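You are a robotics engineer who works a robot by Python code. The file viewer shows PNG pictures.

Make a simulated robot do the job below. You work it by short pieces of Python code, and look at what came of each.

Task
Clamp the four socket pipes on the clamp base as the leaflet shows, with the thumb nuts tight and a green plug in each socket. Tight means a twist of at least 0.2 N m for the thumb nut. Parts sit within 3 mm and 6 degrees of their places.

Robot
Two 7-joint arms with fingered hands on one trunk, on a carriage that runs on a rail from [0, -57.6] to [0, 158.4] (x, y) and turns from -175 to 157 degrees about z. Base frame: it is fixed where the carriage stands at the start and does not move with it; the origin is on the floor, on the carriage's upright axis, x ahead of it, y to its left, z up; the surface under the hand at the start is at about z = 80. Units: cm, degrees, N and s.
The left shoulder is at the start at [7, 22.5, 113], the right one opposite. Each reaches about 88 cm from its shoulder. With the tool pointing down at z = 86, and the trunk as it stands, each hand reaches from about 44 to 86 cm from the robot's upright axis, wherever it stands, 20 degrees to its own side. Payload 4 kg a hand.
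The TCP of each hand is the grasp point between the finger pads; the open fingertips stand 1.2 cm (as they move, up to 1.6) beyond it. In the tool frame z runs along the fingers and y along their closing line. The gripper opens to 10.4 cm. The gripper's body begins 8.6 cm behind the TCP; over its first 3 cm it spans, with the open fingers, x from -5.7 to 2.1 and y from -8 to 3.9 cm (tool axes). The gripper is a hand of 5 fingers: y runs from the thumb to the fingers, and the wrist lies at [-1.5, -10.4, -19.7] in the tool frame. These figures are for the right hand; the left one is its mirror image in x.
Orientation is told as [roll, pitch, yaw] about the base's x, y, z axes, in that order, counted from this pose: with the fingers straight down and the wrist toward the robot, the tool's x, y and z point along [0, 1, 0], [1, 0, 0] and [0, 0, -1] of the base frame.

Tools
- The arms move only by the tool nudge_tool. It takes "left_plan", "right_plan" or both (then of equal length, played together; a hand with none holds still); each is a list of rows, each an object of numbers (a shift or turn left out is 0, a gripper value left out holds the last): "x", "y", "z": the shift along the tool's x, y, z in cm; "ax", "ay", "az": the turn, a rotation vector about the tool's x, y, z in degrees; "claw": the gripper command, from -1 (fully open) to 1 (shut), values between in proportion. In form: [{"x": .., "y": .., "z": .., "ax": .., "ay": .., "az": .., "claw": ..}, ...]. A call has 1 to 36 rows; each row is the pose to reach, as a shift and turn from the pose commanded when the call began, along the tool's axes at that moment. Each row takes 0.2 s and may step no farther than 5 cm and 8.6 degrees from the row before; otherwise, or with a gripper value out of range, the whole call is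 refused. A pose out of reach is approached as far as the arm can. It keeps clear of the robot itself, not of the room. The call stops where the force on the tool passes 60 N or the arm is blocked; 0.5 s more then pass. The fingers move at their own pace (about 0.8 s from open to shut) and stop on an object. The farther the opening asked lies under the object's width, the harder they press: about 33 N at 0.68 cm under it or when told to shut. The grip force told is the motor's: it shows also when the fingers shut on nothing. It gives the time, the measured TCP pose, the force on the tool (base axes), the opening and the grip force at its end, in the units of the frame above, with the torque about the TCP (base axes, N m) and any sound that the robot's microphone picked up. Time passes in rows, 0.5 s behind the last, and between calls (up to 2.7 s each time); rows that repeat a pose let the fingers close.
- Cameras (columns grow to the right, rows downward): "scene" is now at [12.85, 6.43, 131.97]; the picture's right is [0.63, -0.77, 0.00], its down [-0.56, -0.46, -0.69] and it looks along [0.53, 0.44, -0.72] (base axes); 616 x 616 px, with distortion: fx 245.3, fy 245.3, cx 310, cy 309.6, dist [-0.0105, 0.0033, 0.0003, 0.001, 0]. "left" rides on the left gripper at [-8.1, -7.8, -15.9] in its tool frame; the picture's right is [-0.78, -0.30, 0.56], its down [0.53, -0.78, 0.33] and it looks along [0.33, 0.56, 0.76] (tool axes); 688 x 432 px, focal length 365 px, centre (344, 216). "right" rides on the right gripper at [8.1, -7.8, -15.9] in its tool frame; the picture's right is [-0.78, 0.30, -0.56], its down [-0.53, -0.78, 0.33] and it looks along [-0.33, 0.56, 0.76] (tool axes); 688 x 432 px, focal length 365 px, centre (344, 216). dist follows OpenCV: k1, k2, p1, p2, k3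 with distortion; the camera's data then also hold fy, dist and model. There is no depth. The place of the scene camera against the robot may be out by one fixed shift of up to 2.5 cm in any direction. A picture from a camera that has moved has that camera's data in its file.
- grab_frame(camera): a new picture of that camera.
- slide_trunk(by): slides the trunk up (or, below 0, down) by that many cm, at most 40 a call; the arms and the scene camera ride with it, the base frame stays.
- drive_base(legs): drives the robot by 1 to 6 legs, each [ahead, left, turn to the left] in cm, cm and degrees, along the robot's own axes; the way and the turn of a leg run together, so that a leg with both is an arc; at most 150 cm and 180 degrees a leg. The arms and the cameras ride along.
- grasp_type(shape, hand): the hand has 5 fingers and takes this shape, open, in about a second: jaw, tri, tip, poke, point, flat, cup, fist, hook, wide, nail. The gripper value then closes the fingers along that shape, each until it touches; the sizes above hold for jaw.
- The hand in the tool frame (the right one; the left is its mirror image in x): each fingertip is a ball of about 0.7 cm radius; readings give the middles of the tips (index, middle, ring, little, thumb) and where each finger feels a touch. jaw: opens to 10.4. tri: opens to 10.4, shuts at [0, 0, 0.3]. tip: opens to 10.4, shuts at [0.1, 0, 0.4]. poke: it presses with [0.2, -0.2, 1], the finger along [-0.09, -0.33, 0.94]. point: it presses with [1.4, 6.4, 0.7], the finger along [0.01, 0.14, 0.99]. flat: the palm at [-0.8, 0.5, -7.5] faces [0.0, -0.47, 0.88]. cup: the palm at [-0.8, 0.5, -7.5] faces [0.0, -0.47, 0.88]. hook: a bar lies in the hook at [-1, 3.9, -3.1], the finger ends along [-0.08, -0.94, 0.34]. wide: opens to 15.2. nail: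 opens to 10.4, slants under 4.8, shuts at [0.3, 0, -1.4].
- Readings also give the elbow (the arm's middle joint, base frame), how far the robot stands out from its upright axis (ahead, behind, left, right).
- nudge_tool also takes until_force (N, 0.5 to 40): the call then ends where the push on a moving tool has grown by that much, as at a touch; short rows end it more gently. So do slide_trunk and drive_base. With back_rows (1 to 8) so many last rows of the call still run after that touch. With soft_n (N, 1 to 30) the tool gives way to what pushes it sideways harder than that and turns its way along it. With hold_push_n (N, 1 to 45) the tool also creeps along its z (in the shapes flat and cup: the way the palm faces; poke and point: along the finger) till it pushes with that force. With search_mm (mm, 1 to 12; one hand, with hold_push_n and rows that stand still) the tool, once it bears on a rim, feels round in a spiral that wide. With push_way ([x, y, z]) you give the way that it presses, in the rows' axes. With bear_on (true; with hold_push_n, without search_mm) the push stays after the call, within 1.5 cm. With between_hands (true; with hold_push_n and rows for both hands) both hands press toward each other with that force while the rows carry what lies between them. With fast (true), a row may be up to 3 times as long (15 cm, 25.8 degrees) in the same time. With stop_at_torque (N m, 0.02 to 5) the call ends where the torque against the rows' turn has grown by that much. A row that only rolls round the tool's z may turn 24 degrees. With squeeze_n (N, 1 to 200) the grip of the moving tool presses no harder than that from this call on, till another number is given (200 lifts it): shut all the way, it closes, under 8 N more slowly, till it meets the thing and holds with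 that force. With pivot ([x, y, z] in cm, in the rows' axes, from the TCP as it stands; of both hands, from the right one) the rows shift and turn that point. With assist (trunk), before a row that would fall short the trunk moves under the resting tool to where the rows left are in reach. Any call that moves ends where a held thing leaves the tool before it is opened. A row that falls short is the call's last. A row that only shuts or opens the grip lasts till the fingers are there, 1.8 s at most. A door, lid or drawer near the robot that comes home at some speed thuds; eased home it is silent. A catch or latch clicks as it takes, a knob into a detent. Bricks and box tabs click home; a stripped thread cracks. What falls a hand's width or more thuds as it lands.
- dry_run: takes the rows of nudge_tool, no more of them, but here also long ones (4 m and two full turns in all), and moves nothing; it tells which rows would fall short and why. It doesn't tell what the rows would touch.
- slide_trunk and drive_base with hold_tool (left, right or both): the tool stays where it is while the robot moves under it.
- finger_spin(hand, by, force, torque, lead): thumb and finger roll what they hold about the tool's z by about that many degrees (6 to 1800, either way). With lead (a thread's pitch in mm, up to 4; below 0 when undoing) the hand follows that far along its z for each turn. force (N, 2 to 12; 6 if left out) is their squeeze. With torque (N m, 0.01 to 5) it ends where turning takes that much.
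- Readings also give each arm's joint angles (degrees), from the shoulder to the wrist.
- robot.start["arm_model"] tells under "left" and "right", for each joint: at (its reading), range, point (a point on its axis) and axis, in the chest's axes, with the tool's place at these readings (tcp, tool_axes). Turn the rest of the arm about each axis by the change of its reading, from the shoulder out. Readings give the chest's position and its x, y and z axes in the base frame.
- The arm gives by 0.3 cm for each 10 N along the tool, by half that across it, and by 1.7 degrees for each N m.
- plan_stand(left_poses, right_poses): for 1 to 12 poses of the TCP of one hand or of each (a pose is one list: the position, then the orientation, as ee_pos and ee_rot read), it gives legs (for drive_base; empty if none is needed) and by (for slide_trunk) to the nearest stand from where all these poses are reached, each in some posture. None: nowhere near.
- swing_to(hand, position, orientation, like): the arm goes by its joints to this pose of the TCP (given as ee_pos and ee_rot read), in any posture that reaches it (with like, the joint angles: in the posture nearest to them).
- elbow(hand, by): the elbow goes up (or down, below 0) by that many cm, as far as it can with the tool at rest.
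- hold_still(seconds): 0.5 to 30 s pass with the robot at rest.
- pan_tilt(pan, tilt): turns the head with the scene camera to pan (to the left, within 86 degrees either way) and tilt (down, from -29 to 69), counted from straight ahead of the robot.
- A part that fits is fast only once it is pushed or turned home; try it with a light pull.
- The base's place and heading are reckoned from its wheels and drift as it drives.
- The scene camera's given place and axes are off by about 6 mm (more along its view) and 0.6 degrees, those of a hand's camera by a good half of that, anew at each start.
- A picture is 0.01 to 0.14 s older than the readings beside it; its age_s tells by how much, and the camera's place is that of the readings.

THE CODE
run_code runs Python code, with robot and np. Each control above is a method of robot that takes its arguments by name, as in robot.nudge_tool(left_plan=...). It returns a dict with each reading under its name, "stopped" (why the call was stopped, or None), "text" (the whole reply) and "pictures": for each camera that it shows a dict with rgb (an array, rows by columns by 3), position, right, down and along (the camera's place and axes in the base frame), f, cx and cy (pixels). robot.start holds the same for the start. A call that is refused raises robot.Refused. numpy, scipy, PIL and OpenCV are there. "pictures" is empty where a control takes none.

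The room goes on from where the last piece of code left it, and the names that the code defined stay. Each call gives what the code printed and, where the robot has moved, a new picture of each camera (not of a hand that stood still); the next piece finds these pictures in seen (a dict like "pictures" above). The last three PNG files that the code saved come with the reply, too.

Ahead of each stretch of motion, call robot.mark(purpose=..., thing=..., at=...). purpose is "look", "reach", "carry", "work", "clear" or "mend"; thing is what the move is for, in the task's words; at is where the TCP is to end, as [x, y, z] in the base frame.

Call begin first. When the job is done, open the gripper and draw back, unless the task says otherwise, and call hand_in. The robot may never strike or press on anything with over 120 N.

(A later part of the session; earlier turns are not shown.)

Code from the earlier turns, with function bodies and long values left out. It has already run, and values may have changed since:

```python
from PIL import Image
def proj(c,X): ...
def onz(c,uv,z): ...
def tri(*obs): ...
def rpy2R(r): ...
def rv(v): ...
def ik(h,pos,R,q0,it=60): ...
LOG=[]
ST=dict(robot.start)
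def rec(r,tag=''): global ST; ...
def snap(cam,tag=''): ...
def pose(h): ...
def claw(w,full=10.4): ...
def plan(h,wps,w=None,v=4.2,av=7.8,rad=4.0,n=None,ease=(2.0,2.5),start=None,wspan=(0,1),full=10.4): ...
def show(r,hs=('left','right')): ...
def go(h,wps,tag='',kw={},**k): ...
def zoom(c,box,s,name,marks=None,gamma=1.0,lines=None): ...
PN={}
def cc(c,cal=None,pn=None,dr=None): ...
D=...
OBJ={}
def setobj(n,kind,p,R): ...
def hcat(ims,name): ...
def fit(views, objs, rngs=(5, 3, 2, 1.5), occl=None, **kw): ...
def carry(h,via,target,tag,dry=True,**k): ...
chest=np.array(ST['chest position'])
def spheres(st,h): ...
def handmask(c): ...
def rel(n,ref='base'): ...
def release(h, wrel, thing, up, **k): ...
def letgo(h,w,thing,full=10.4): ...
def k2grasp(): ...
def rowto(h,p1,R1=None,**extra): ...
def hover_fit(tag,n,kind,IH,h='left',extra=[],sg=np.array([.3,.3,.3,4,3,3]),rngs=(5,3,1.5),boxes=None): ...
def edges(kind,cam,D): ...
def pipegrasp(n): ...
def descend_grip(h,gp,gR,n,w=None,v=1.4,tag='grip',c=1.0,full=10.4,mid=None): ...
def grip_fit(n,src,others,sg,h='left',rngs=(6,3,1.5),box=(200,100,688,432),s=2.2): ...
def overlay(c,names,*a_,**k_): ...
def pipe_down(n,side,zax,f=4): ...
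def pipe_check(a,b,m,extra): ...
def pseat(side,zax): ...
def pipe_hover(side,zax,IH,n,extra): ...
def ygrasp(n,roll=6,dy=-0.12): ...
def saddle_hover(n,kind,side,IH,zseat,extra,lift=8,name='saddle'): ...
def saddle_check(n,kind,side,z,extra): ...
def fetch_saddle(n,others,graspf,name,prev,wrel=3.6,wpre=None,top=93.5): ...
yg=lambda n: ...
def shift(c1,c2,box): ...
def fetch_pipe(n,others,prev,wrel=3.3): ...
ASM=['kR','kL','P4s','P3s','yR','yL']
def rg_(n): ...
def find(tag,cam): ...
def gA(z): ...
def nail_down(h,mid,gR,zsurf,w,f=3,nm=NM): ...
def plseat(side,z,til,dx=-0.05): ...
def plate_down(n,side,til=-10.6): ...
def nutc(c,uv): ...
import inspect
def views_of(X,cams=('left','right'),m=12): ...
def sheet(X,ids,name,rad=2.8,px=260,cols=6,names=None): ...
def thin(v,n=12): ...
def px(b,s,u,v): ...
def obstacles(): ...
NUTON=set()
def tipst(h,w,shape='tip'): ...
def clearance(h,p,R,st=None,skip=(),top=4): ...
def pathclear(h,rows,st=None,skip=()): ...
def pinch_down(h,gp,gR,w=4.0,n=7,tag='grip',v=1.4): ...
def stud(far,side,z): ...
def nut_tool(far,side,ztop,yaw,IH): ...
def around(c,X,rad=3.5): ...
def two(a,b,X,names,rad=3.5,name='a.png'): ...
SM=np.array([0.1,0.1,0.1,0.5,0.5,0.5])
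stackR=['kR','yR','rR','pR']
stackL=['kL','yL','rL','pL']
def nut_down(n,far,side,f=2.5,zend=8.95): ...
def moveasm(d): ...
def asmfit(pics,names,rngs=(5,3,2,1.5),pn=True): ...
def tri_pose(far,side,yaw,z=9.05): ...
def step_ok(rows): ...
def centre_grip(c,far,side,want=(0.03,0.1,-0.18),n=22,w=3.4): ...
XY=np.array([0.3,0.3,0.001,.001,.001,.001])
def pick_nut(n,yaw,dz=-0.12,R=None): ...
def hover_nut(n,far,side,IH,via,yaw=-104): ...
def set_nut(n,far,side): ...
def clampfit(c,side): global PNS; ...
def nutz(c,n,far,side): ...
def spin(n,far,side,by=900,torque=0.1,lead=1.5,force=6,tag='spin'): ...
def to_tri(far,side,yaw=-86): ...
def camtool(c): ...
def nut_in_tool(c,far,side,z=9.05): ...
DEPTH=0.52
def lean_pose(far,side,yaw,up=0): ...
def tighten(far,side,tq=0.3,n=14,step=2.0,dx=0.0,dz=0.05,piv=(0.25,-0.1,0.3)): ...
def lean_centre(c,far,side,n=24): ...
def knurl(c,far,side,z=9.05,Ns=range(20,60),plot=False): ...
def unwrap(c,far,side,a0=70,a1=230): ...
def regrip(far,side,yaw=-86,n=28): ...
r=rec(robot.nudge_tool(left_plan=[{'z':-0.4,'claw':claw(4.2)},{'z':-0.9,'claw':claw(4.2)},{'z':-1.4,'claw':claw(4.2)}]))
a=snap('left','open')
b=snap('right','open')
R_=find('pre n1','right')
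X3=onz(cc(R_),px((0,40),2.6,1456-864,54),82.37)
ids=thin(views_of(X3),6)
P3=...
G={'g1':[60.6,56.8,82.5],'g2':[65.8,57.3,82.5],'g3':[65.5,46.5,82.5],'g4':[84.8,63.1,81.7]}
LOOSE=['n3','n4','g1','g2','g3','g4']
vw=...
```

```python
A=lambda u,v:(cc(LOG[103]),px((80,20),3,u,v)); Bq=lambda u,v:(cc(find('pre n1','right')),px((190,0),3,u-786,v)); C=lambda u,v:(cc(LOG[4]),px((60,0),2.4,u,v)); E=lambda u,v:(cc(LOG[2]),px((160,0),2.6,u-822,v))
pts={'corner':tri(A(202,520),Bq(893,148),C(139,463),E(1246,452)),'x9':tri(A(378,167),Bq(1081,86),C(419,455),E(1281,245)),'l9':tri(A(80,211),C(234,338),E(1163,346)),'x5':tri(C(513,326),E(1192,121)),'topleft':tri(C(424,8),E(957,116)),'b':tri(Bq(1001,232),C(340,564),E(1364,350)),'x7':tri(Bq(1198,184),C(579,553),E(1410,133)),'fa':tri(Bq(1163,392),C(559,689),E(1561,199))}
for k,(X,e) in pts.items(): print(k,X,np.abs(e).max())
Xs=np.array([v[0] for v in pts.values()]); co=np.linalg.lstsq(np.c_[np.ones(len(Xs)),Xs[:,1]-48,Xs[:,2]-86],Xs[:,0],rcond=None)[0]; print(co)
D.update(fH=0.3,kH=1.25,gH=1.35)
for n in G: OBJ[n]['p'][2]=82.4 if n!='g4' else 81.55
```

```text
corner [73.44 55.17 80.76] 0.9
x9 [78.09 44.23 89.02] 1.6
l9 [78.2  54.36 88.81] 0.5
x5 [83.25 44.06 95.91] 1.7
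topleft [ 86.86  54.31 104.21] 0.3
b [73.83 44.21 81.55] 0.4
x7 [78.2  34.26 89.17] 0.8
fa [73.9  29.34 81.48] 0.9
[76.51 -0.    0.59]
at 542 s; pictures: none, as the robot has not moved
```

```python
_obs0=obstacles
def obstacles():
    O=[o for o in _obs0() if o[0]!='leaflet']
    O.append(('leaflet',np.array([76.5+0.59*7.6+0.1,34.2,93.6]),np.array([0.15,21.1,15.3]),rv([0,30.6,0])))
    for x in(55.8,60.7):
        for y in(46.6,52.6): O.append(('peg',np.array([x,y,81.6]),np.array([0.6,0.6,0.7]),np.eye(3)))
    for y in(68,81): O.append(('rack',np.array([62,y,82.0]),np.array([10,1.2,1.5]),np.eye(3)))
    return O
for yaw in(-95,-88,-80,-70,-55,-40): print(yaw,clearance('left',OBJ['n3']['p']+[0,0,-0.1],[0,0,yaw],tipst('left',4.0),skip=('n3','mat','table'),top=2),np.round(ik('left',OBJ['n3']['p']-chest,rpy2R([0,0,yaw]),[70,10,-80,70,100,-60,-30])[0]))
p0,R0_=pose('left'); hv=OBJ['n3']['p']+[0,0,5]
wps=[(p0+[0.3,0.8,3.5],R0_),([62,38,94],[0,0,-90]),(hv,[0,0,-78])]
rows=plan('left',wps); print(len(rows),pathclear('left',rows[1:]),robot.dry_run(left_plan=rows)['text'][:140]); print(clearance('left',hv,[0,0,-78],tipst('left',10.4)))
```

```text
-95 [(0.94, 'leaflet', [4.4, 2.6, -3.9]), (2.13, 'g3', [-0.2, 3.9, -1.2])] [ 79.   2. -49.   5.  86. -85. -98.]
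-88 [(0.66, 'leaflet', [4.4, 2.6, -3.9]), (2.6, 'g3', [-0.2, 3.9, -1.2])] [ 73.  11. -55.  25.  91. -81. -82.]
-80 [(0.4, 'leaflet', [4.4, 2.6, -3.9]), (3.1, 'g3', [-0.1, 2.6, 0.4])] [ 70.  16. -57.  37.  91. -75. -69.]
-70 [(0.2, 'leaflet', [4.4, 2.6, -3.9]), (3.08, 'g3', [-0.0, -2.8, 0.3])] [ 68.  20. -58.  47.  88. -69. -55.]
-55 [(0.13, 'leaflet', [4.4, 2.6, -3.9]), (2.42, 'g3', [-0.0, -2.8, 0.3])] [ 66.  25. -62.  59.  82. -60. -32.]
-40 [(0.37, 'leaflet', [4.4, 2.6, -3.9]), (1.72, 'g3', [-0.0, -3.0, -0.3])] [ 67.  29. -68.  67.  72. -55.  -7.]
13 [(3.31, 'leaflet', 11, [4.0, 2.6, -3.9]), (3.33, 'nut', 0, [-0.8, 2.8, 0.4]), (3.86, 'g3k', 10, [-0.8, 2.8, 0.4]), (3.98, 'n3', 11, [0.9, 2.8, 0.4])] every row is in reach
left fingertips at the last pose, as now bent (base frame): [[69.7, 45.4, 86.9], [71.5, 45.8, 86.9], [72.3, 49.7, 92.9
[(2.95, 'leaflet', [4.4, 2.6, -3.9]), (3.39, 'g2k', [-0.0, -6.0, 0.3]), (3.97, 'g2', [-0.0, -6.0, 0.3]), (5.22, 'mat', [-0.0, -6.0, 0.3])]
at 542 s; pictures: scene
```

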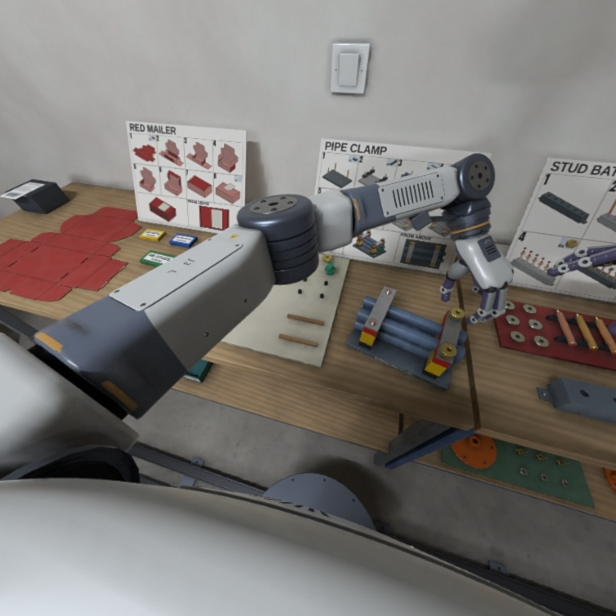

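```python
def drawsph(c,h,box,s,sph=None):
    st=c['st']; p=np.array(st[h+'_ee_pos']); R=rpy2R(st[h+'_ee_rot']); S=(sph or spheres)(st,h); k=cc(c); X=p+S[:,:3]@R.T; lines=[]
    for x,r_ in zip(X,S[:,3]):
        d=(x-k['position'])@k['along']
        if d>4: uv=proj(k,x); t=np.linspace(0,2*np.pi,24); lines.append(uv+r_*c['f']/d*np.c_[np.cos(t),np.sin(t)])
    return zoom(c,box,s,None,gamma=0.8,lines=lines)
def spheres2(st,h):
    sx=1 if h=='left' else -1; tips=np.array(st[h+'_fingertips'])*[sx,1,1]; S=[]
    kn=np.array([[-1.0,3.0,-7.3],[1.1,3.3,-7.4],[2.9,2.8,-7.8],[4.6,2.2,-8.3]])
    def chain(ps,rs):
        for a,b,r0,r1 in zip(ps[:-1],ps[1:],rs[:-1],rs[1:]):
            for s in np.linspace(0,1,4): S.append(np.r_[np.array(a)*(1-s)+np.array(b)*s,r0*(1-s)+r1*s])
    for i in range(4):
        t=tips[i]; k=kn[i]
        if t[2]<-3.5: chain([k,[[0,1.2,2.8,4.2][i],[0,2.4,2.0,1.5][i],[0,-3.3,-4.1,-5.2][i]],[t[0]+0.1,0.1,[0,-3.4,-4.2,-5.1][i]],t],[1.15,0.95,0.85,0.75])
        else:
            b=np.clip(2.9-0.36*t[1],0.8,2.8); chain([k,[(t[0]+k[0])/2,t[1]+b,t[2]-3.0],[t[0],t[1]+0.55*b,t[2]-1.1],t],[1.25,1.05,0.95,0.8])
        chain([k-[0,0.8,0.8],[-0.3+1.2*i,-7,-16.5]],[1.6,2.6])
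    t=tips[4]; chain([[-0.8,-5,-11],[-0.4,t[1]*0.5-2.8,-5.5],[0,t[1]-0.8,-2.0],t],[2.5,1.7,1.1,0.9])
    chain([[1.5,-7,-16.5],[1.5,-10.4,-19.7],[1.5,-14,-24]],[3,3.3,4.5]); S.append([-8.1,-7.8,-15.9,2.5])
    S=np.array(S); S[:,0]*=sx; return S
cs=[[c for c in LOG if c['cam']=='right' and c['tag']=='spin n2s'][-1],find('tight n2','right'),[c for c in LOG if c['cam']=='right' and c['tag']=='turned n2'][0]]
hcat([drawsph(c,'left',(0,80,200,300),2.7,spheres2) for c in cs],'a.png')
```

```text
at 542 s; pictures: a.png
```

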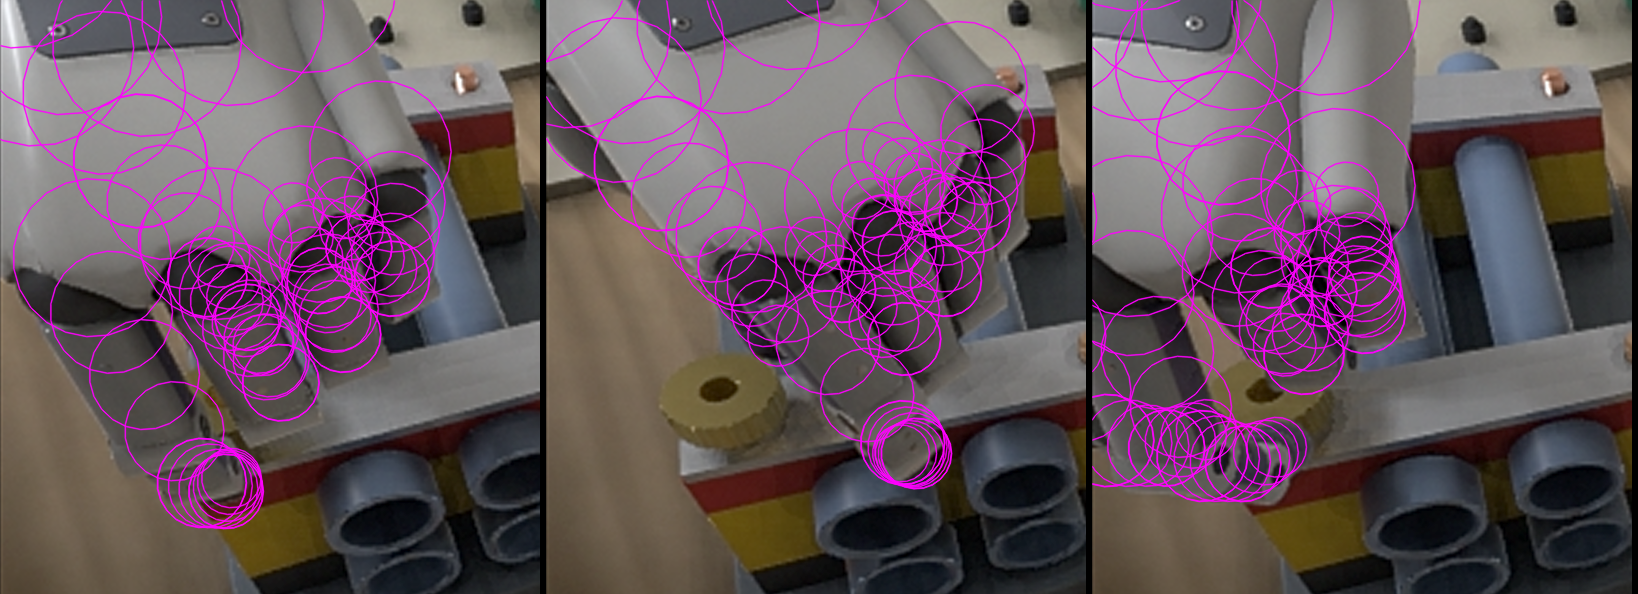

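```python
src=inspect.getsource(spheres2).replace("[0,1.2,2.8,4.2][i],[0,2.4,2.0,1.5][i],[0,-3.3,-4.1,-5.2][i]","[0,1.2,2.9,4.3][i],[0,2.9,2.6,2.1][i],[0,-3.3,-4.1,-5.1][i]").replace("[1.15,0.95,0.85,0.75]","[1.2,1.1,0.9,0.75]").replace('def spheres2','def spheres'); exec(src)
for yaw in(-88,-80,-70): print(yaw,clearance('left',OBJ['n3']['p']+[0,0,-0.1],[0,0,yaw],tipst('left',4.0),skip=('n3','mat','table'),top=2))
wps=[(p0+[0.3,0.8,3.5],R0_),([62,38,94],[0,0,-92]),(hv,[0,0,-82])]
rows=plan('left',wps); print(len(rows),pathclear('left',rows[1:])); t=robot.dry_run(left_plan=rows+[rowto('left',OBJ['n3']['p']-[0,0,0.1],rpy2R([0,0,-82]))])['text']; print(t[:100]); assert t.startswith('every')
robot.mark(purpose='reach',thing='thumb nut',at=[70.1,48.25,82.3])
r=rec(robot.nudge_tool(left_plan=rows),'to n3'); show(r,('left',))
r=rec(robot.grasp_type(shape='tip',hand='left'))
a=snap('left','pre n3'); old=OBJ['n3']['p'].copy()
print(fit([(a,['n3'])],{'n3':XY},rngs=(6,4,3,2,1.5))[1:], OBJ['n3']['p'],OBJ['n3']['p']-old)
overlay(a,['n3','g3','g1','g2'],(200,60,688,432),2.6)
```

```text
-88 [(1.27, 'leaflet', [4.3, 2.1, -5.1]), (2.6, 'g3', [-0.3, 4.0, -1.4])]
-80 [(1.07, 'leaflet', [4.3, 2.1, -5.1]), (3.1, 'g3', [-0.1, 2.6, 0.4])]
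-70 [(0.93, 'leaflet', [4.3, 2.1, -5.1]), (3.08, 'g3', [-0.0, -2.8, 0.3])]
13 [(3.32, 'nut', 0, [-0.8, 2.8, 0.4]), (3.71, 'g3k', 10, [-0.8, 2.8, 0.4]), (3.71, 'leaflet', 11, [4.3, 2.1, -5.1]), (4.0, 'n3', 11, [0.9, 2.8, 0.4])]
every row is in reach
left fingertips at the last pose, as now bent (base frame): [[69.5, 45.5, 81.8
t 545.6 stopped: None
left [70.02, 48.4, 87.31] [-0.2, -0.2, -81.8] F [0.5, 0.0, -0.4] T [0.01, 0.01, 0.01] w 4.23 g 0.0 q [82.7, 20.1, -83.8, 39.8, 117.3, -71.6, -69.1]
   left joints allow a turn about the tool's z of : [10.0, -170.0]
(73, 0.24210026256074313) [70.06 48.19 82.37] [-0.04 -0.06  0.  ]
at 547 s; pictures: scene, left, a.png
```

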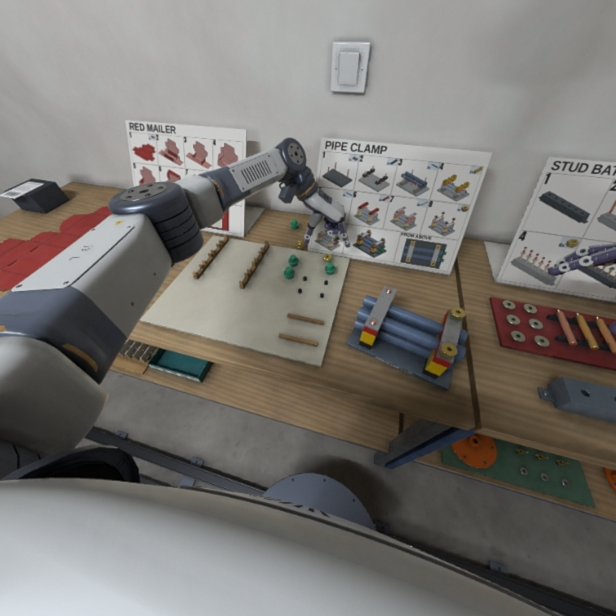

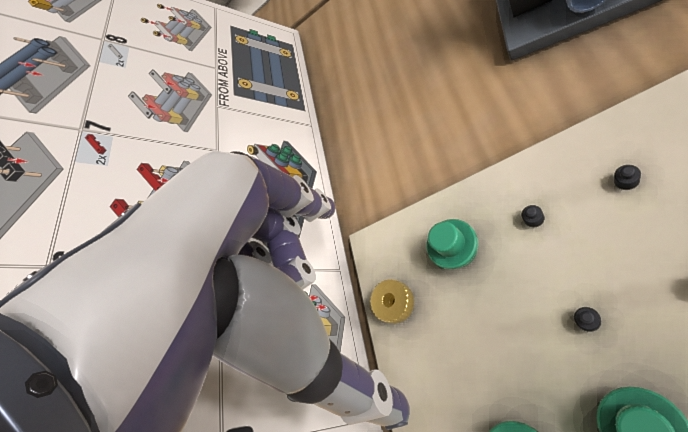

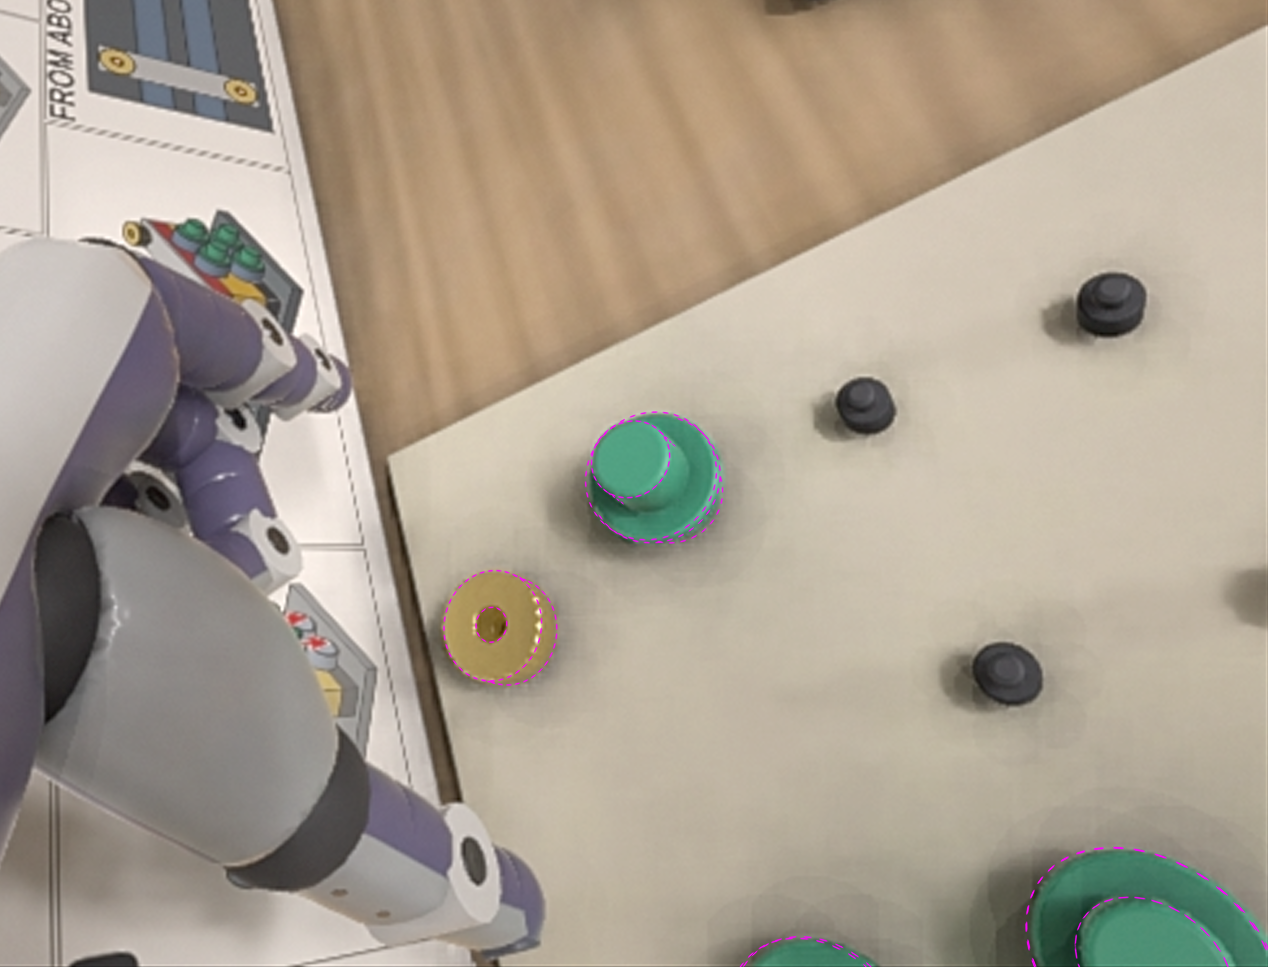

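```python
def pinch_down(h,gp,gR,w=4.0,n=7,tag='grip',v=1.4,start=None):
    rows=plan(h,[(gp,gR)],v=v,av=5,ease=(2,2.5),w=w,wspan=(0,0.01),start=start)
    last={k:v_ for k,v_ in rows[-1].items() if k!='claw'}
    rows+=[dict(last),{**last,'claw':1.0}]
    r=rec(getattr(robot,'nudge_tool')(**{h+'_plan':rows},squeeze_n=n),tag); print(len(rows),'rows',end=' '); show(r,(h,)); print(np.round(ST[h+'_fingertips'],2).tolist()); return r
def inhand_c(n,c):
    p,R=camtool(c); o=OBJ[n]; return R.T@(o['p']-p),R.T@o['R']
def pick_nut(n,yaw,c,dz=-0.1):
    gR=rpy2R([0,0,yaw]); gp=OBJ[n]['p']+[0,0,dz]-gR@[0.03,-0.06,0]
    pinch_down('left',gp,gR,tag='grip '+n,start=camtool(c))
    a=snap('left','grip '+n); OBJ[n+'g']=dict(OBJ[n]); fit([(a,[n+'g'])],{n+'g':XY},rngs=(4,3,2,1.5))
    IH=inhand_c(n+'g',a); print('in hand',IH[0],IH[1][:,2]); LOOSE.remove(n); return IH,a
def hover_nut(n,far,side,IH,via,yaw=-104):
    tp,tR=nut_tool(far,side,D['SH']+1.34+0.7,yaw,IH)
    d=np.array(via[-1][0])-tp; d[2]=0; d/=np.linalg.norm(d)
    wps=via+[(tp+d*1.0+[0,0,1.2],tR),(tp,tR)]
    rows=plan('left',wps,v=3.6); pc=pathclear('left',rows[2:]); print(len(rows),pc); assert pc[0][0]>0.8
    robot.mark(purpose='carry',thing='thumb nut',at=[float(x) for x in tp-[0,0,0.8]])
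    carry('left',wps[:-1],wps[-1],'hover '+n,v=3.6)
    a=snap('left','hover '+n); b=snap('right','hover '+n); print(clampfit(a,side),np.round(PN[a['id']],2))
    p,R=camtool(a); setobj(n+'h','nut',p+R@IH[0],R@IH[1])
    print(fit([(a,[n+'h'])],{n+'h':np.array([0.3,0.3,0.03,3,3,0.001])},rngs=(4,3,2,1.5))); print(rel(n+'h'))
    two(a,b,stud(far,side,8.8),[n+'h','base','pR' if side<0 else 'pL']); return a,b
IH,a=pick_nut('n3',-82,a)
overlay(a,['n3g'],(270,170,450,330),4,name='b.png')
assert abs(IH[0][0])<0.4 and ST['left_width']>2
p0,R0_=pose('left')
a,b=hover_nut('n3',1,1,IH,[(p0+[-0.8,-0.3,6],R0_),([62,39,93.5],[0,0,-95])])
```

```text
8 rows t 551.6 stopped: None
left [70.01, 48.07, 82.46] [0.2, -0.1, -81.9] F [-1.3, -0.3, -0.7] T [0.03, 0.01, 0.07] w 2.31 g 7.2 q [78.8, 17.9, -85.2, 35.6, 118.5, -68.2, -73.9]
   left_mean force : [0.09, 0.07, 0.25]
   left_touch : [[-0.05, 1.29, 0.5], None, None, None, [0.11, -1.41, 0.37]]
   right_mean force : [-0.03, 0.1, 0.28]
   left joints allow a turn about the tool's z of : [10.0, -170.0]
[[-0.02, 1.87, 0.45], [0.93, -0.31, -5.31], [2.52, -0.72, -6.17], [3.63, -0.78, -6.74], [-0.06, -2.07, 0.28]]
in hand [ 0.1   0.04 -0.11] [ 0.  0. -1.]
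10 [(1.24, 'stud', 7, [-0.0, 1.9, 0.4]), (1.36, 'stack1', 7, [-0.0, 1.9, 0.4]), (2.62, 'pipes', 7, [-0.0, 1.9, 0.4]), (4.38, 'g3k', 0, [-0.1, -2.1, 0.3])]
10 rows t 554.1 stopped: None
left [54.11, 31.13, 91.48] [-0.1, 0.1, -104.2] F [0.7, 0.4, -0.5] T [0.02, 0.01, 0.03] w 2.31 g 3.7 q [86.0, 19.0, -87.8, 77.7, 114.4, -65.4, -51.9]
   left_touch : [[0.03, 1.28, 0.38], None, None, None, [0.02, -1.41, 0.26]]
   left joints allow a turn about the tool's z of : [110.0, -220.0]
(449, 0.5161618799695586) [-0.03  0.01  0.08  0.19 -0.15  0.17]
({('o', 'n3h'): array([0.02, 0.02, 0.03, 1.18, 1.16, 0.  ])}, 56, 0.2712460841262719)
(array([ 4.9 ,  7.13, 10.22]), array([ 0.62, -0.73, -8.32]))
at 554 s; pictures: scene, left, b.png, a.png
```

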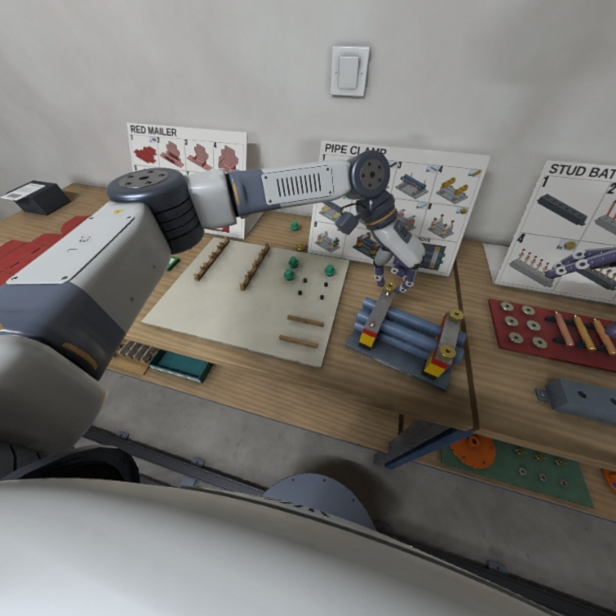

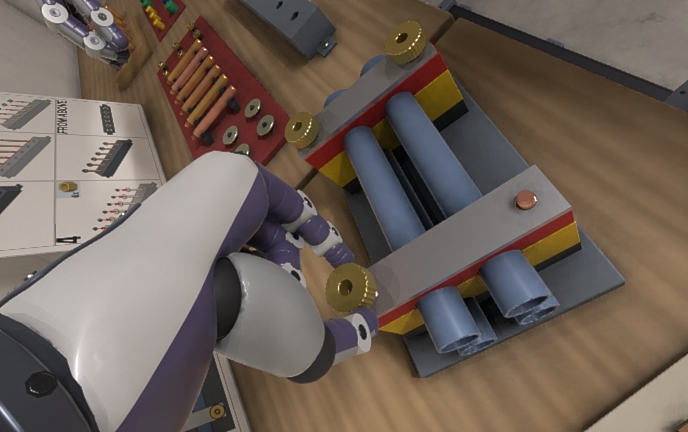

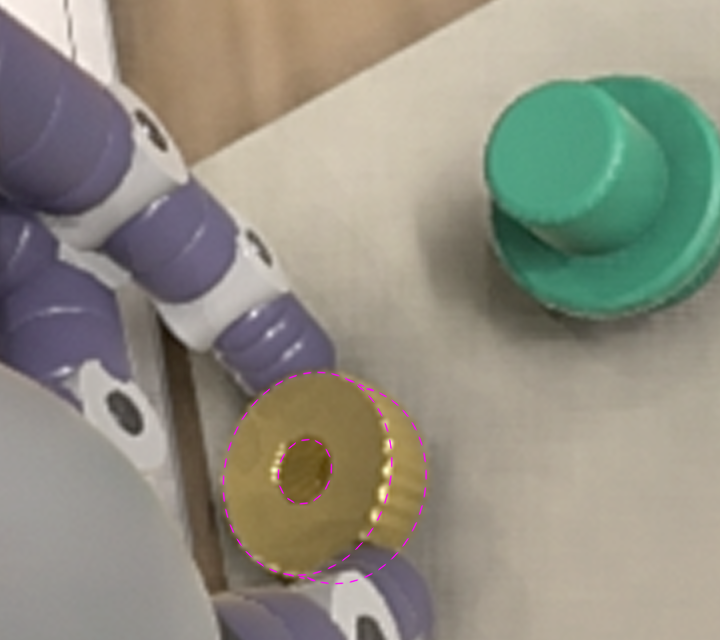

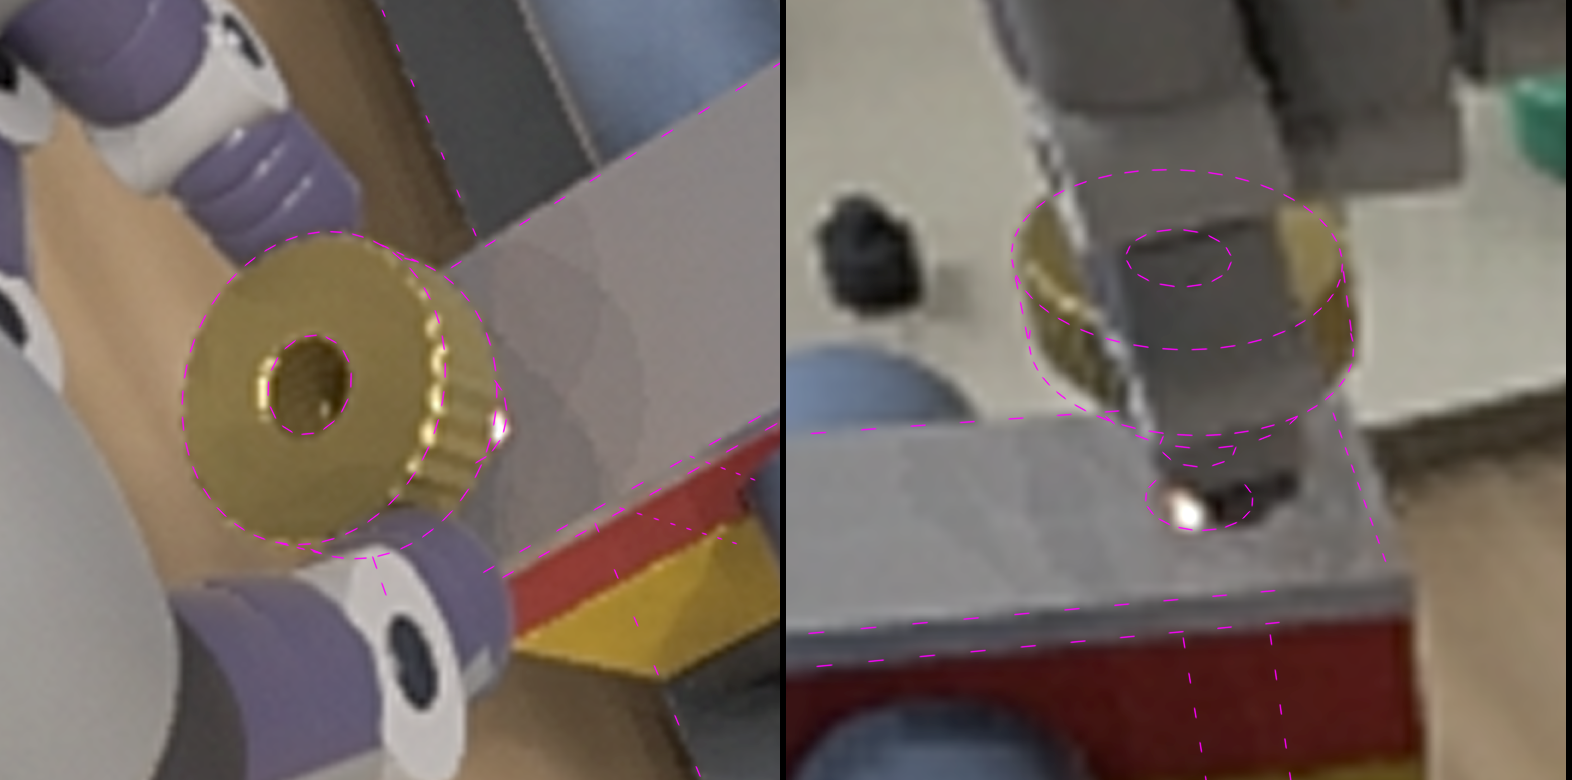

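```python
PN.pop(b['id'],None); asmfit([a,b],['base']+stackR+stackL+['n2s','n1s'])
print(fit([(a,stackL+stackR+['base','n1s','n2s']),(b,stackL+stackR+['base','n1s','n2s'])],{n:SM for n in stackL},rngs=(3,2,1.5),occl=ASM+['base'],pns=[a['id'],b['id']])[1:])
for n in stackL: print(n,rel(n))
p,R=camtool(a); setobj('n3h','nut',p+R@IH[0],R@IH[1]); fit([(a,['n3h'])],{'n3h':np.array([0.3,0.3,0.03,3,3,0.001])},rngs=(4,3,2,1.5)); print(rel('n3h'))
hcat([overlay(a,['base','pL','rL'],(480,150,600,270),6.5,save=False),overlay(b,['base','pL','n3h'],(30,60,220,160),4.2,save=False)],'a.png')
```

```text
base [47.66 25.28 81.41] [  0.     0.   -13.95] n 1429 med 0.38 [array([ 0.05,  0.03,  0.04,  0.04, -0.08,  0.12]), array([-0.05, -0.03, -0.01,  0.04,  0.07,  0.01])]
(1455, 0.32118361218942554)
kL (array([-0.07,  7.05,  1.87]), array([-0.36, -0.07, -0.05]))
yL (array([-0.07,  7.04,  5.48]), array([ 0.3 , -0.2 , -0.18]))
rL (array([-0.02,  7.01,  7.25]), array([-0.35, -0.07,  0.1 ]))
pL (array([-0.04,  7.02,  7.69]), array([ 0.69, -0.1 ,  0.14]))
(array([ 4.9 ,  7.09, 10.16]), array([ 0.43, -0.71, -8.3 ]))
at 554 s; pictures: a.png
```

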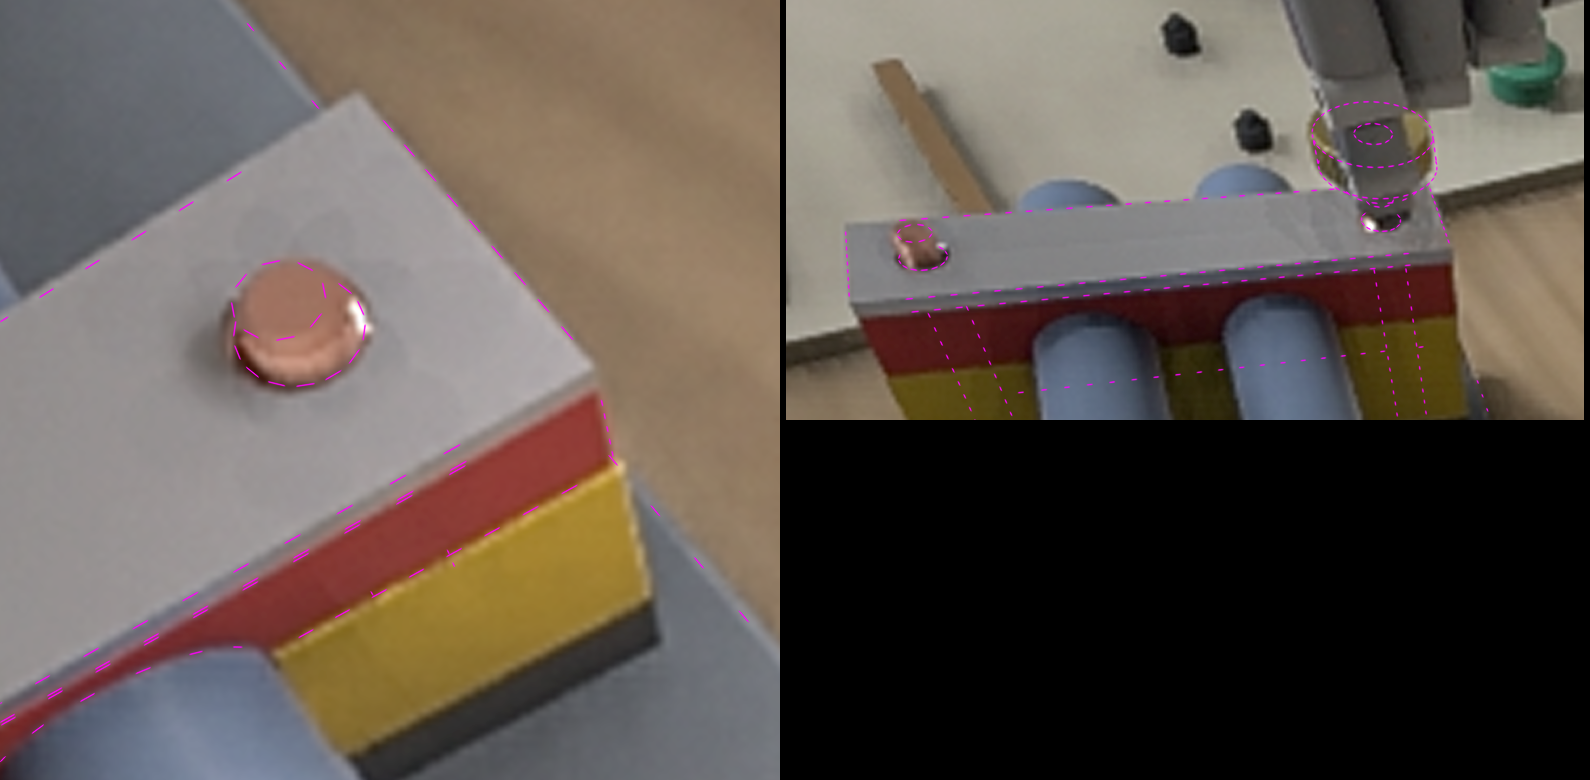

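```python
def set_nut(n,far,side,c):
    OBJ[n+'h']['R']=OBJ['base']['R'].copy(); IH=inhand_c(n+'h',c)
    if side>0: OBJ[n+'h']['p']=OBJ[n+'h']['p']-OBJ['base']['R'][:,1]*0.03
    nut_down(n+'h',far,side)
    a=snap('left','on '+n); b=snap('right','on '+n); print(clampfit(a,side),np.round(PN[a['id']],2)); p,R=camtool(a); setobj(n+'s','nut',p+R@IH[0],R@IH[1])
    fit([(a,[n+'s'])],{n+'s':np.array([0.3,0.3,0.05,3,3,0.001])},rngs=(3,2,1.5)); print(rel(n+'s'),'tool',nut_in_tool(a,far,side,rel(n+'s')[0][2]))
    two(a,b,stud(far,side,8.8),[n+'s','base','pR' if side<0 else 'pL']); return a,b
a,b=set_nut('n3',1,1,a)
```

```text
t 556.0 stopped: stopped in row 7 (left hand): the force on the tool changed by as much as was asked; the commanded pose now lies on the row's line, as far along as the tool got
left [53.69, 31.05, 90.9] [-0.1, 0.1, -104.2] F [0.1, -1.3, 1.6] T [-0.03, -0.02, 0.01] w 2.2 g 3.9 q [85.4, 19.1, -87.9, 78.1, 113.9, -64.9, -51.9]
   left_touch : [[0.02, 1.28, 0.39], None, None, None, [0.16, -1.32, 0.33]]
   left joints allow a turn about the tool's z of : [110.0, -220.0]
   stopped in row 7 (left hand) : the force on the tool changed by as much as was asked; the commanded pose now lies on the row's line, as far along as the tool got
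shift [-0.09 -0.03  0.  ] nut top now about 9.580077927321696
(466, 0.2957189478461371) [-0.03  0.03 -0.    0.07 -0.05  0.02]
(array([4.8 , 7.02, 9.61]), array([-0.4 , -0.75,  0.08])) tool [ 0.18  0.12 -0.11]
at 556 s; pictures: scene, left, a.png
```

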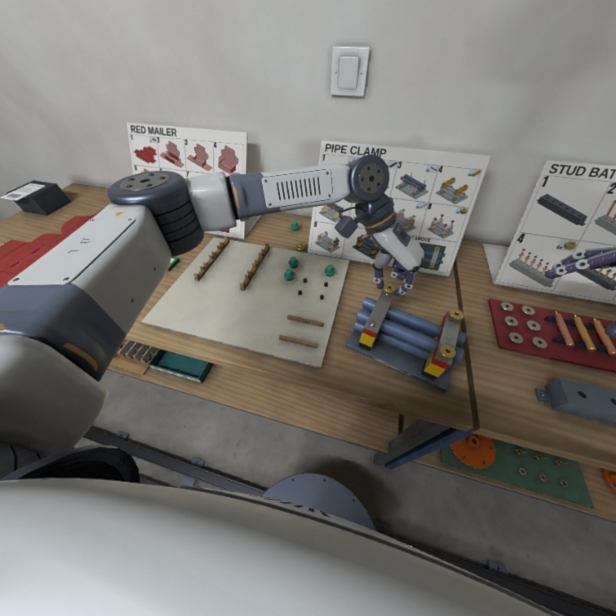

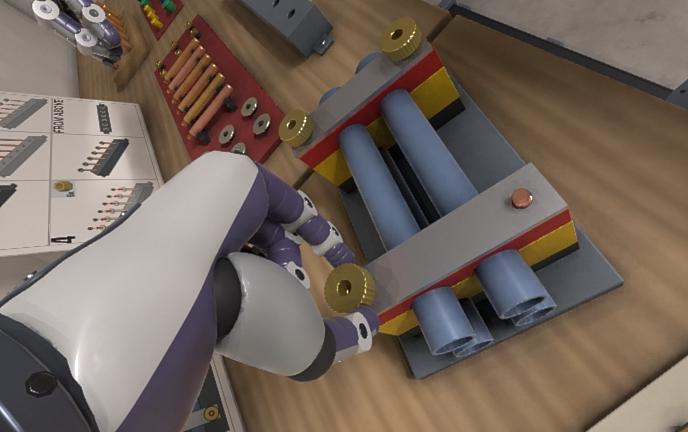

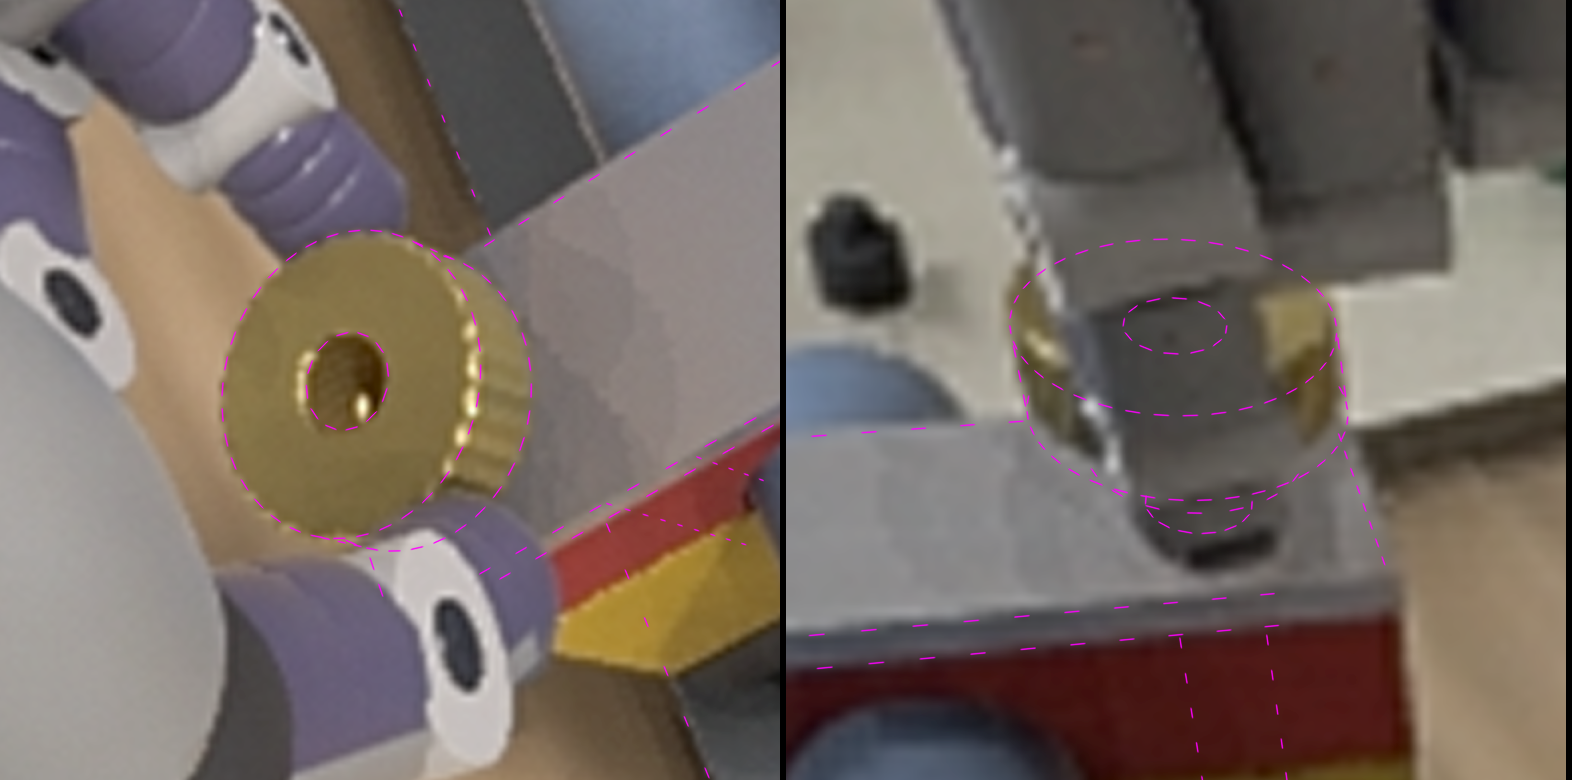

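```python
robot.mark(purpose='work',thing='thumb nut',at=[53.8,31.0,90.4])
a,b=spin('n3s',1,1,by=1100,torque=0.08,lead=1.5,force=6)
if ST['stopped'] is None and 9.0<rel('n3s')[0][2]<9.35:
    a,b=spin('n3s',1,1,by=450,torque=0.1,lead=1.5,force=10)
Image.fromarray(unwrap(a,1,1)).save('b.png')
```

```text
t 613.3 stopped: None
left [53.96, 31.01, 90.43] [-0.1, 0.1, -104.2] F [0.1, 0.4, 0.1] T [0.0, 0.02, 0.0] w 2.99 g 0.1 q [84.9, 19.0, -87.9, 77.8, 113.6, -64.7, -52.2]
   fingers rolled : 1099.0
   strokes : 29
(477, 0.2846164669390877) [ 0.03  0.04 -0.04  0.12 -0.09  0.15]
[4.82 7.02 9.02] tool [ 0.1   0.11 -0.  ]
t 646.0 stopped: the twist at the wrist rose to the torque asked for
left [53.91, 30.99, 90.42] [0.1, -0.2, -150.7] F [0.3, 0.3, -0.5] T [0.01, -0.03, -0.02] w 2.88 g 0.0 q [83.4, 2.3, -82.9, 50.8, 117.1, -98.6, -99.8]
   left_mean force : [-0.15, -0.04, 0.03]
   right_mean force : [0.06, -0.06, -0.04]
   fingers rolled : 227.0
   strokes : 8
(412, 0.39065227128322344) [ 0.06 -0.22  0.03  0.05 -0.22  0.13]
[4.77 7.   9.12] tool [ 0.05 -0.14 -0.13]
at 646 s; pictures: scene, left, a.png, b.png
```

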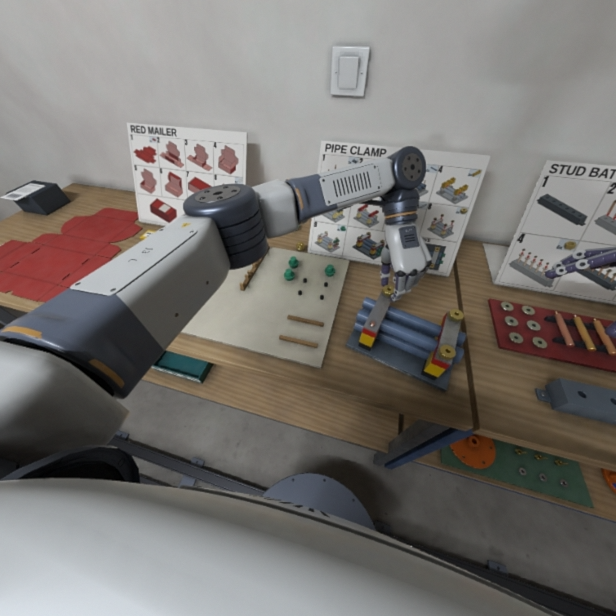

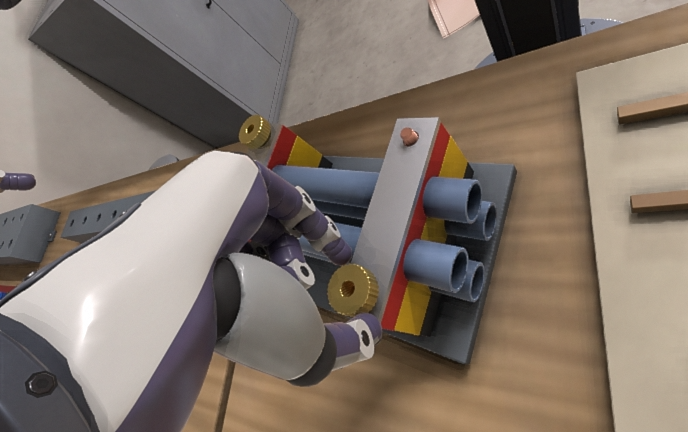

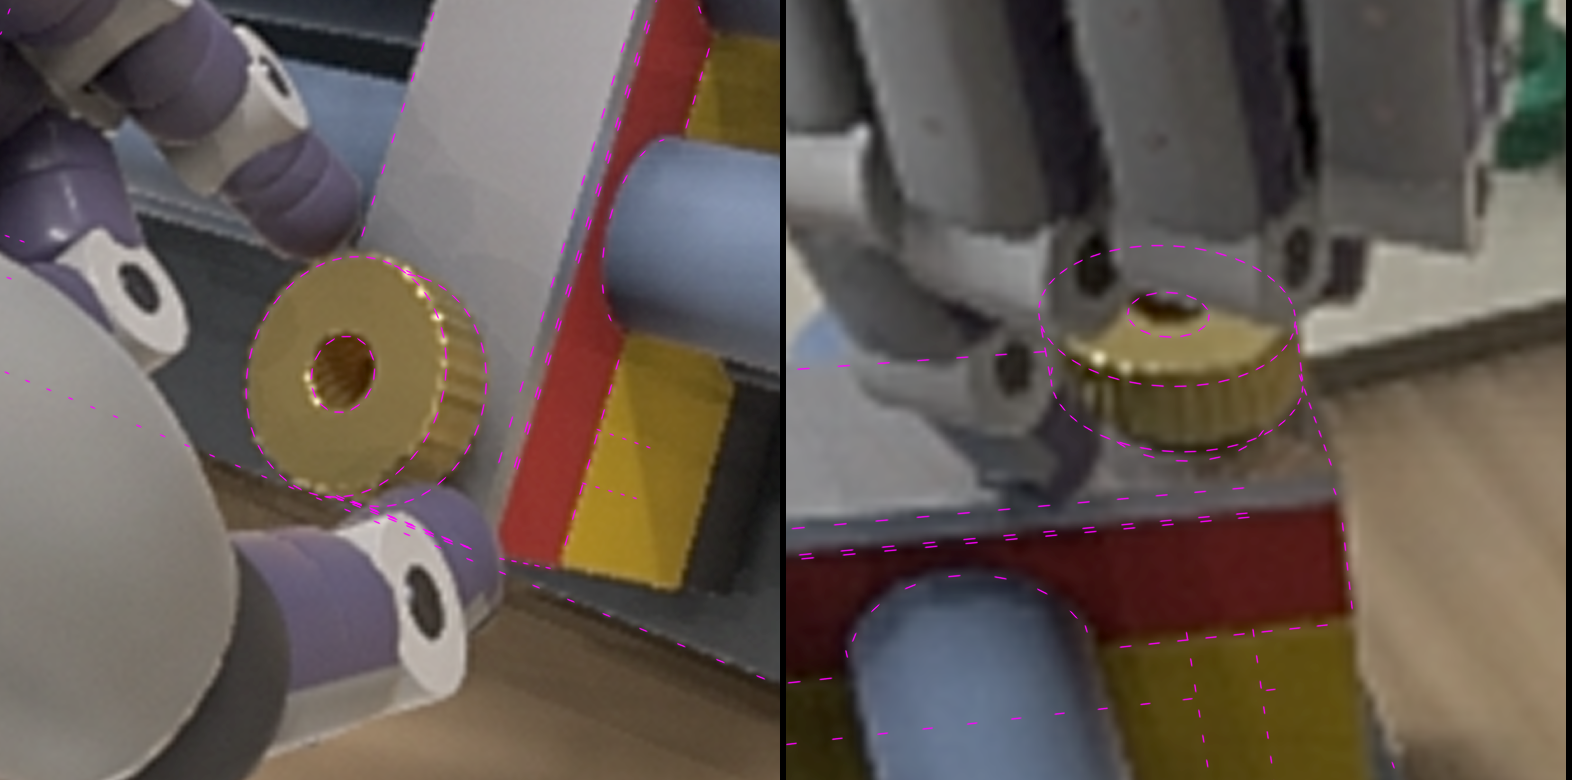

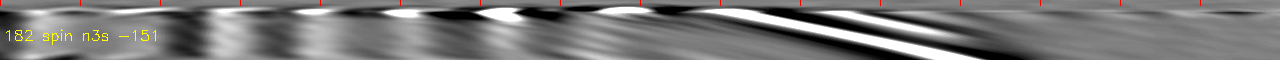

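```python
PN.pop(a['id'],None); PN.pop(b['id'],None); asmfit([a,b],['base']+stackR+stackL+['n2s','n1s']); nutz(a,'n3s',1,1)
ASM.append('n3s'); NUTON.add((True,1))
def to_tri(far,side,yaw=-84):
    gp,gR=lean_pose(far,side,yaw)
    robot.mark(purpose='reach',thing='thumb nut',at=[float(x) for x in gp])
    p,R=pose('left'); go('left',[(p+[0,0,0.8],R),(gp+[0,0,1.0],gR)],v=1.5,av=7.5,w=4.5,rad=0.4)
    r=rec(robot.grasp_type(shape='tri',hand='left'))
    a=snap('left','tri open'); clampfit(a,side)
    rows=plan('left',[(gp+[0,0,0.05],gR)],n=3,w=3.6,wspan=(0,0.01),start=camtool(a)); rows+=[dict(rows[-1]),dict(rows[-1])]
    r=rec(robot.nudge_tool(left_plan=rows)); show(r,('left',))
    a=snap('left','tri'); print(clampfit(a,side),nut_in_tool(a,far,side,9.05-DEPTH)); return a
PIV=np.array([0.1,-0.05,0.28])
a=to_tri(1,1)
a=lean_centre(a,1,1,n=22)
zoom(a,(280,200,440,360),5,'a.png',gamma=0.8)
```

```text
base [47.6  25.41 81.41] [  0.     0.   -13.88] n 1224 med 0.4 [array([ 0.03, -0.09,  0.01,  0.02, -0.11,  0.09]), array([-0.03,  0.09, -0.04,  0.03,  0.13,  0.09])]
[4.77 7.   9.12] tool [ 0.04 -0.14 -0.15]
12 rows t 648.8 stopped: None
left [53.88, 30.98, 91.21] [0.0, -4.9, -84.1] F [0.6, 0.5, 0.3] T [-0.03, 0.03, -0.01] w 4.24 g 0.1 q [82.9, 26.2, -85.9, 90.2, 100.8, -52.1, -26.3]
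   left joints allow a turn about the tool's z of : [140.0, -190.0]
t 653.2 stopped: None
left [53.93, 30.96, 90.29] [0.1, -4.9, -84.2] F [0.0, -0.5, -0.8] T [0.0, -0.02, 0.0] w 3.8 g 2.8 q [82.7, 26.0, -87.2, 89.9, 101.0, -50.8, -27.0]
   left_mean force : [0.11, -0.31, 0.06]
   right_mean force : [-0.29, 0.25, 0.35]
   left joints allow a turn about the tool's z of : [140.0, -190.0]
(587, 0.3095812740677573) [ 0.13 -0.09  0.32]
t 656.0 stopped: None
left [53.79, 31.04, 90.33] [0.1, -4.8, -84.2] F [-1.8, 0.2, 0.0] T [0.02, 0.01, -0.05] w 1.8 g 15.5 q [82.6, 26.1, -87.2, 89.9, 101.0, -50.9, -27.1]
   left_mean force : [-0.46, -0.05, -0.01]
   left_touch : [[-0.54, 0.98, 0.42], [0.61, 1.1, 0.26], None, None, [-0.09, -1.39, 0.27]]
   right_mean force : [0.05, 0.16, 0.14]
   left joints allow a turn about the tool's z of : [140.0, -190.0]
[[-0.82, 1.4, 0.4], [1.06, 1.47, 0.44], [2.54, -0.59, -6.4], [3.7, -0.59, -6.99], [0.0, -1.87, 0.28]]
(559, 0.2993760296715684) nut in tool [ 0.15 -0.04  0.28]
at 656 s; pictures: scene, left, a.png
```

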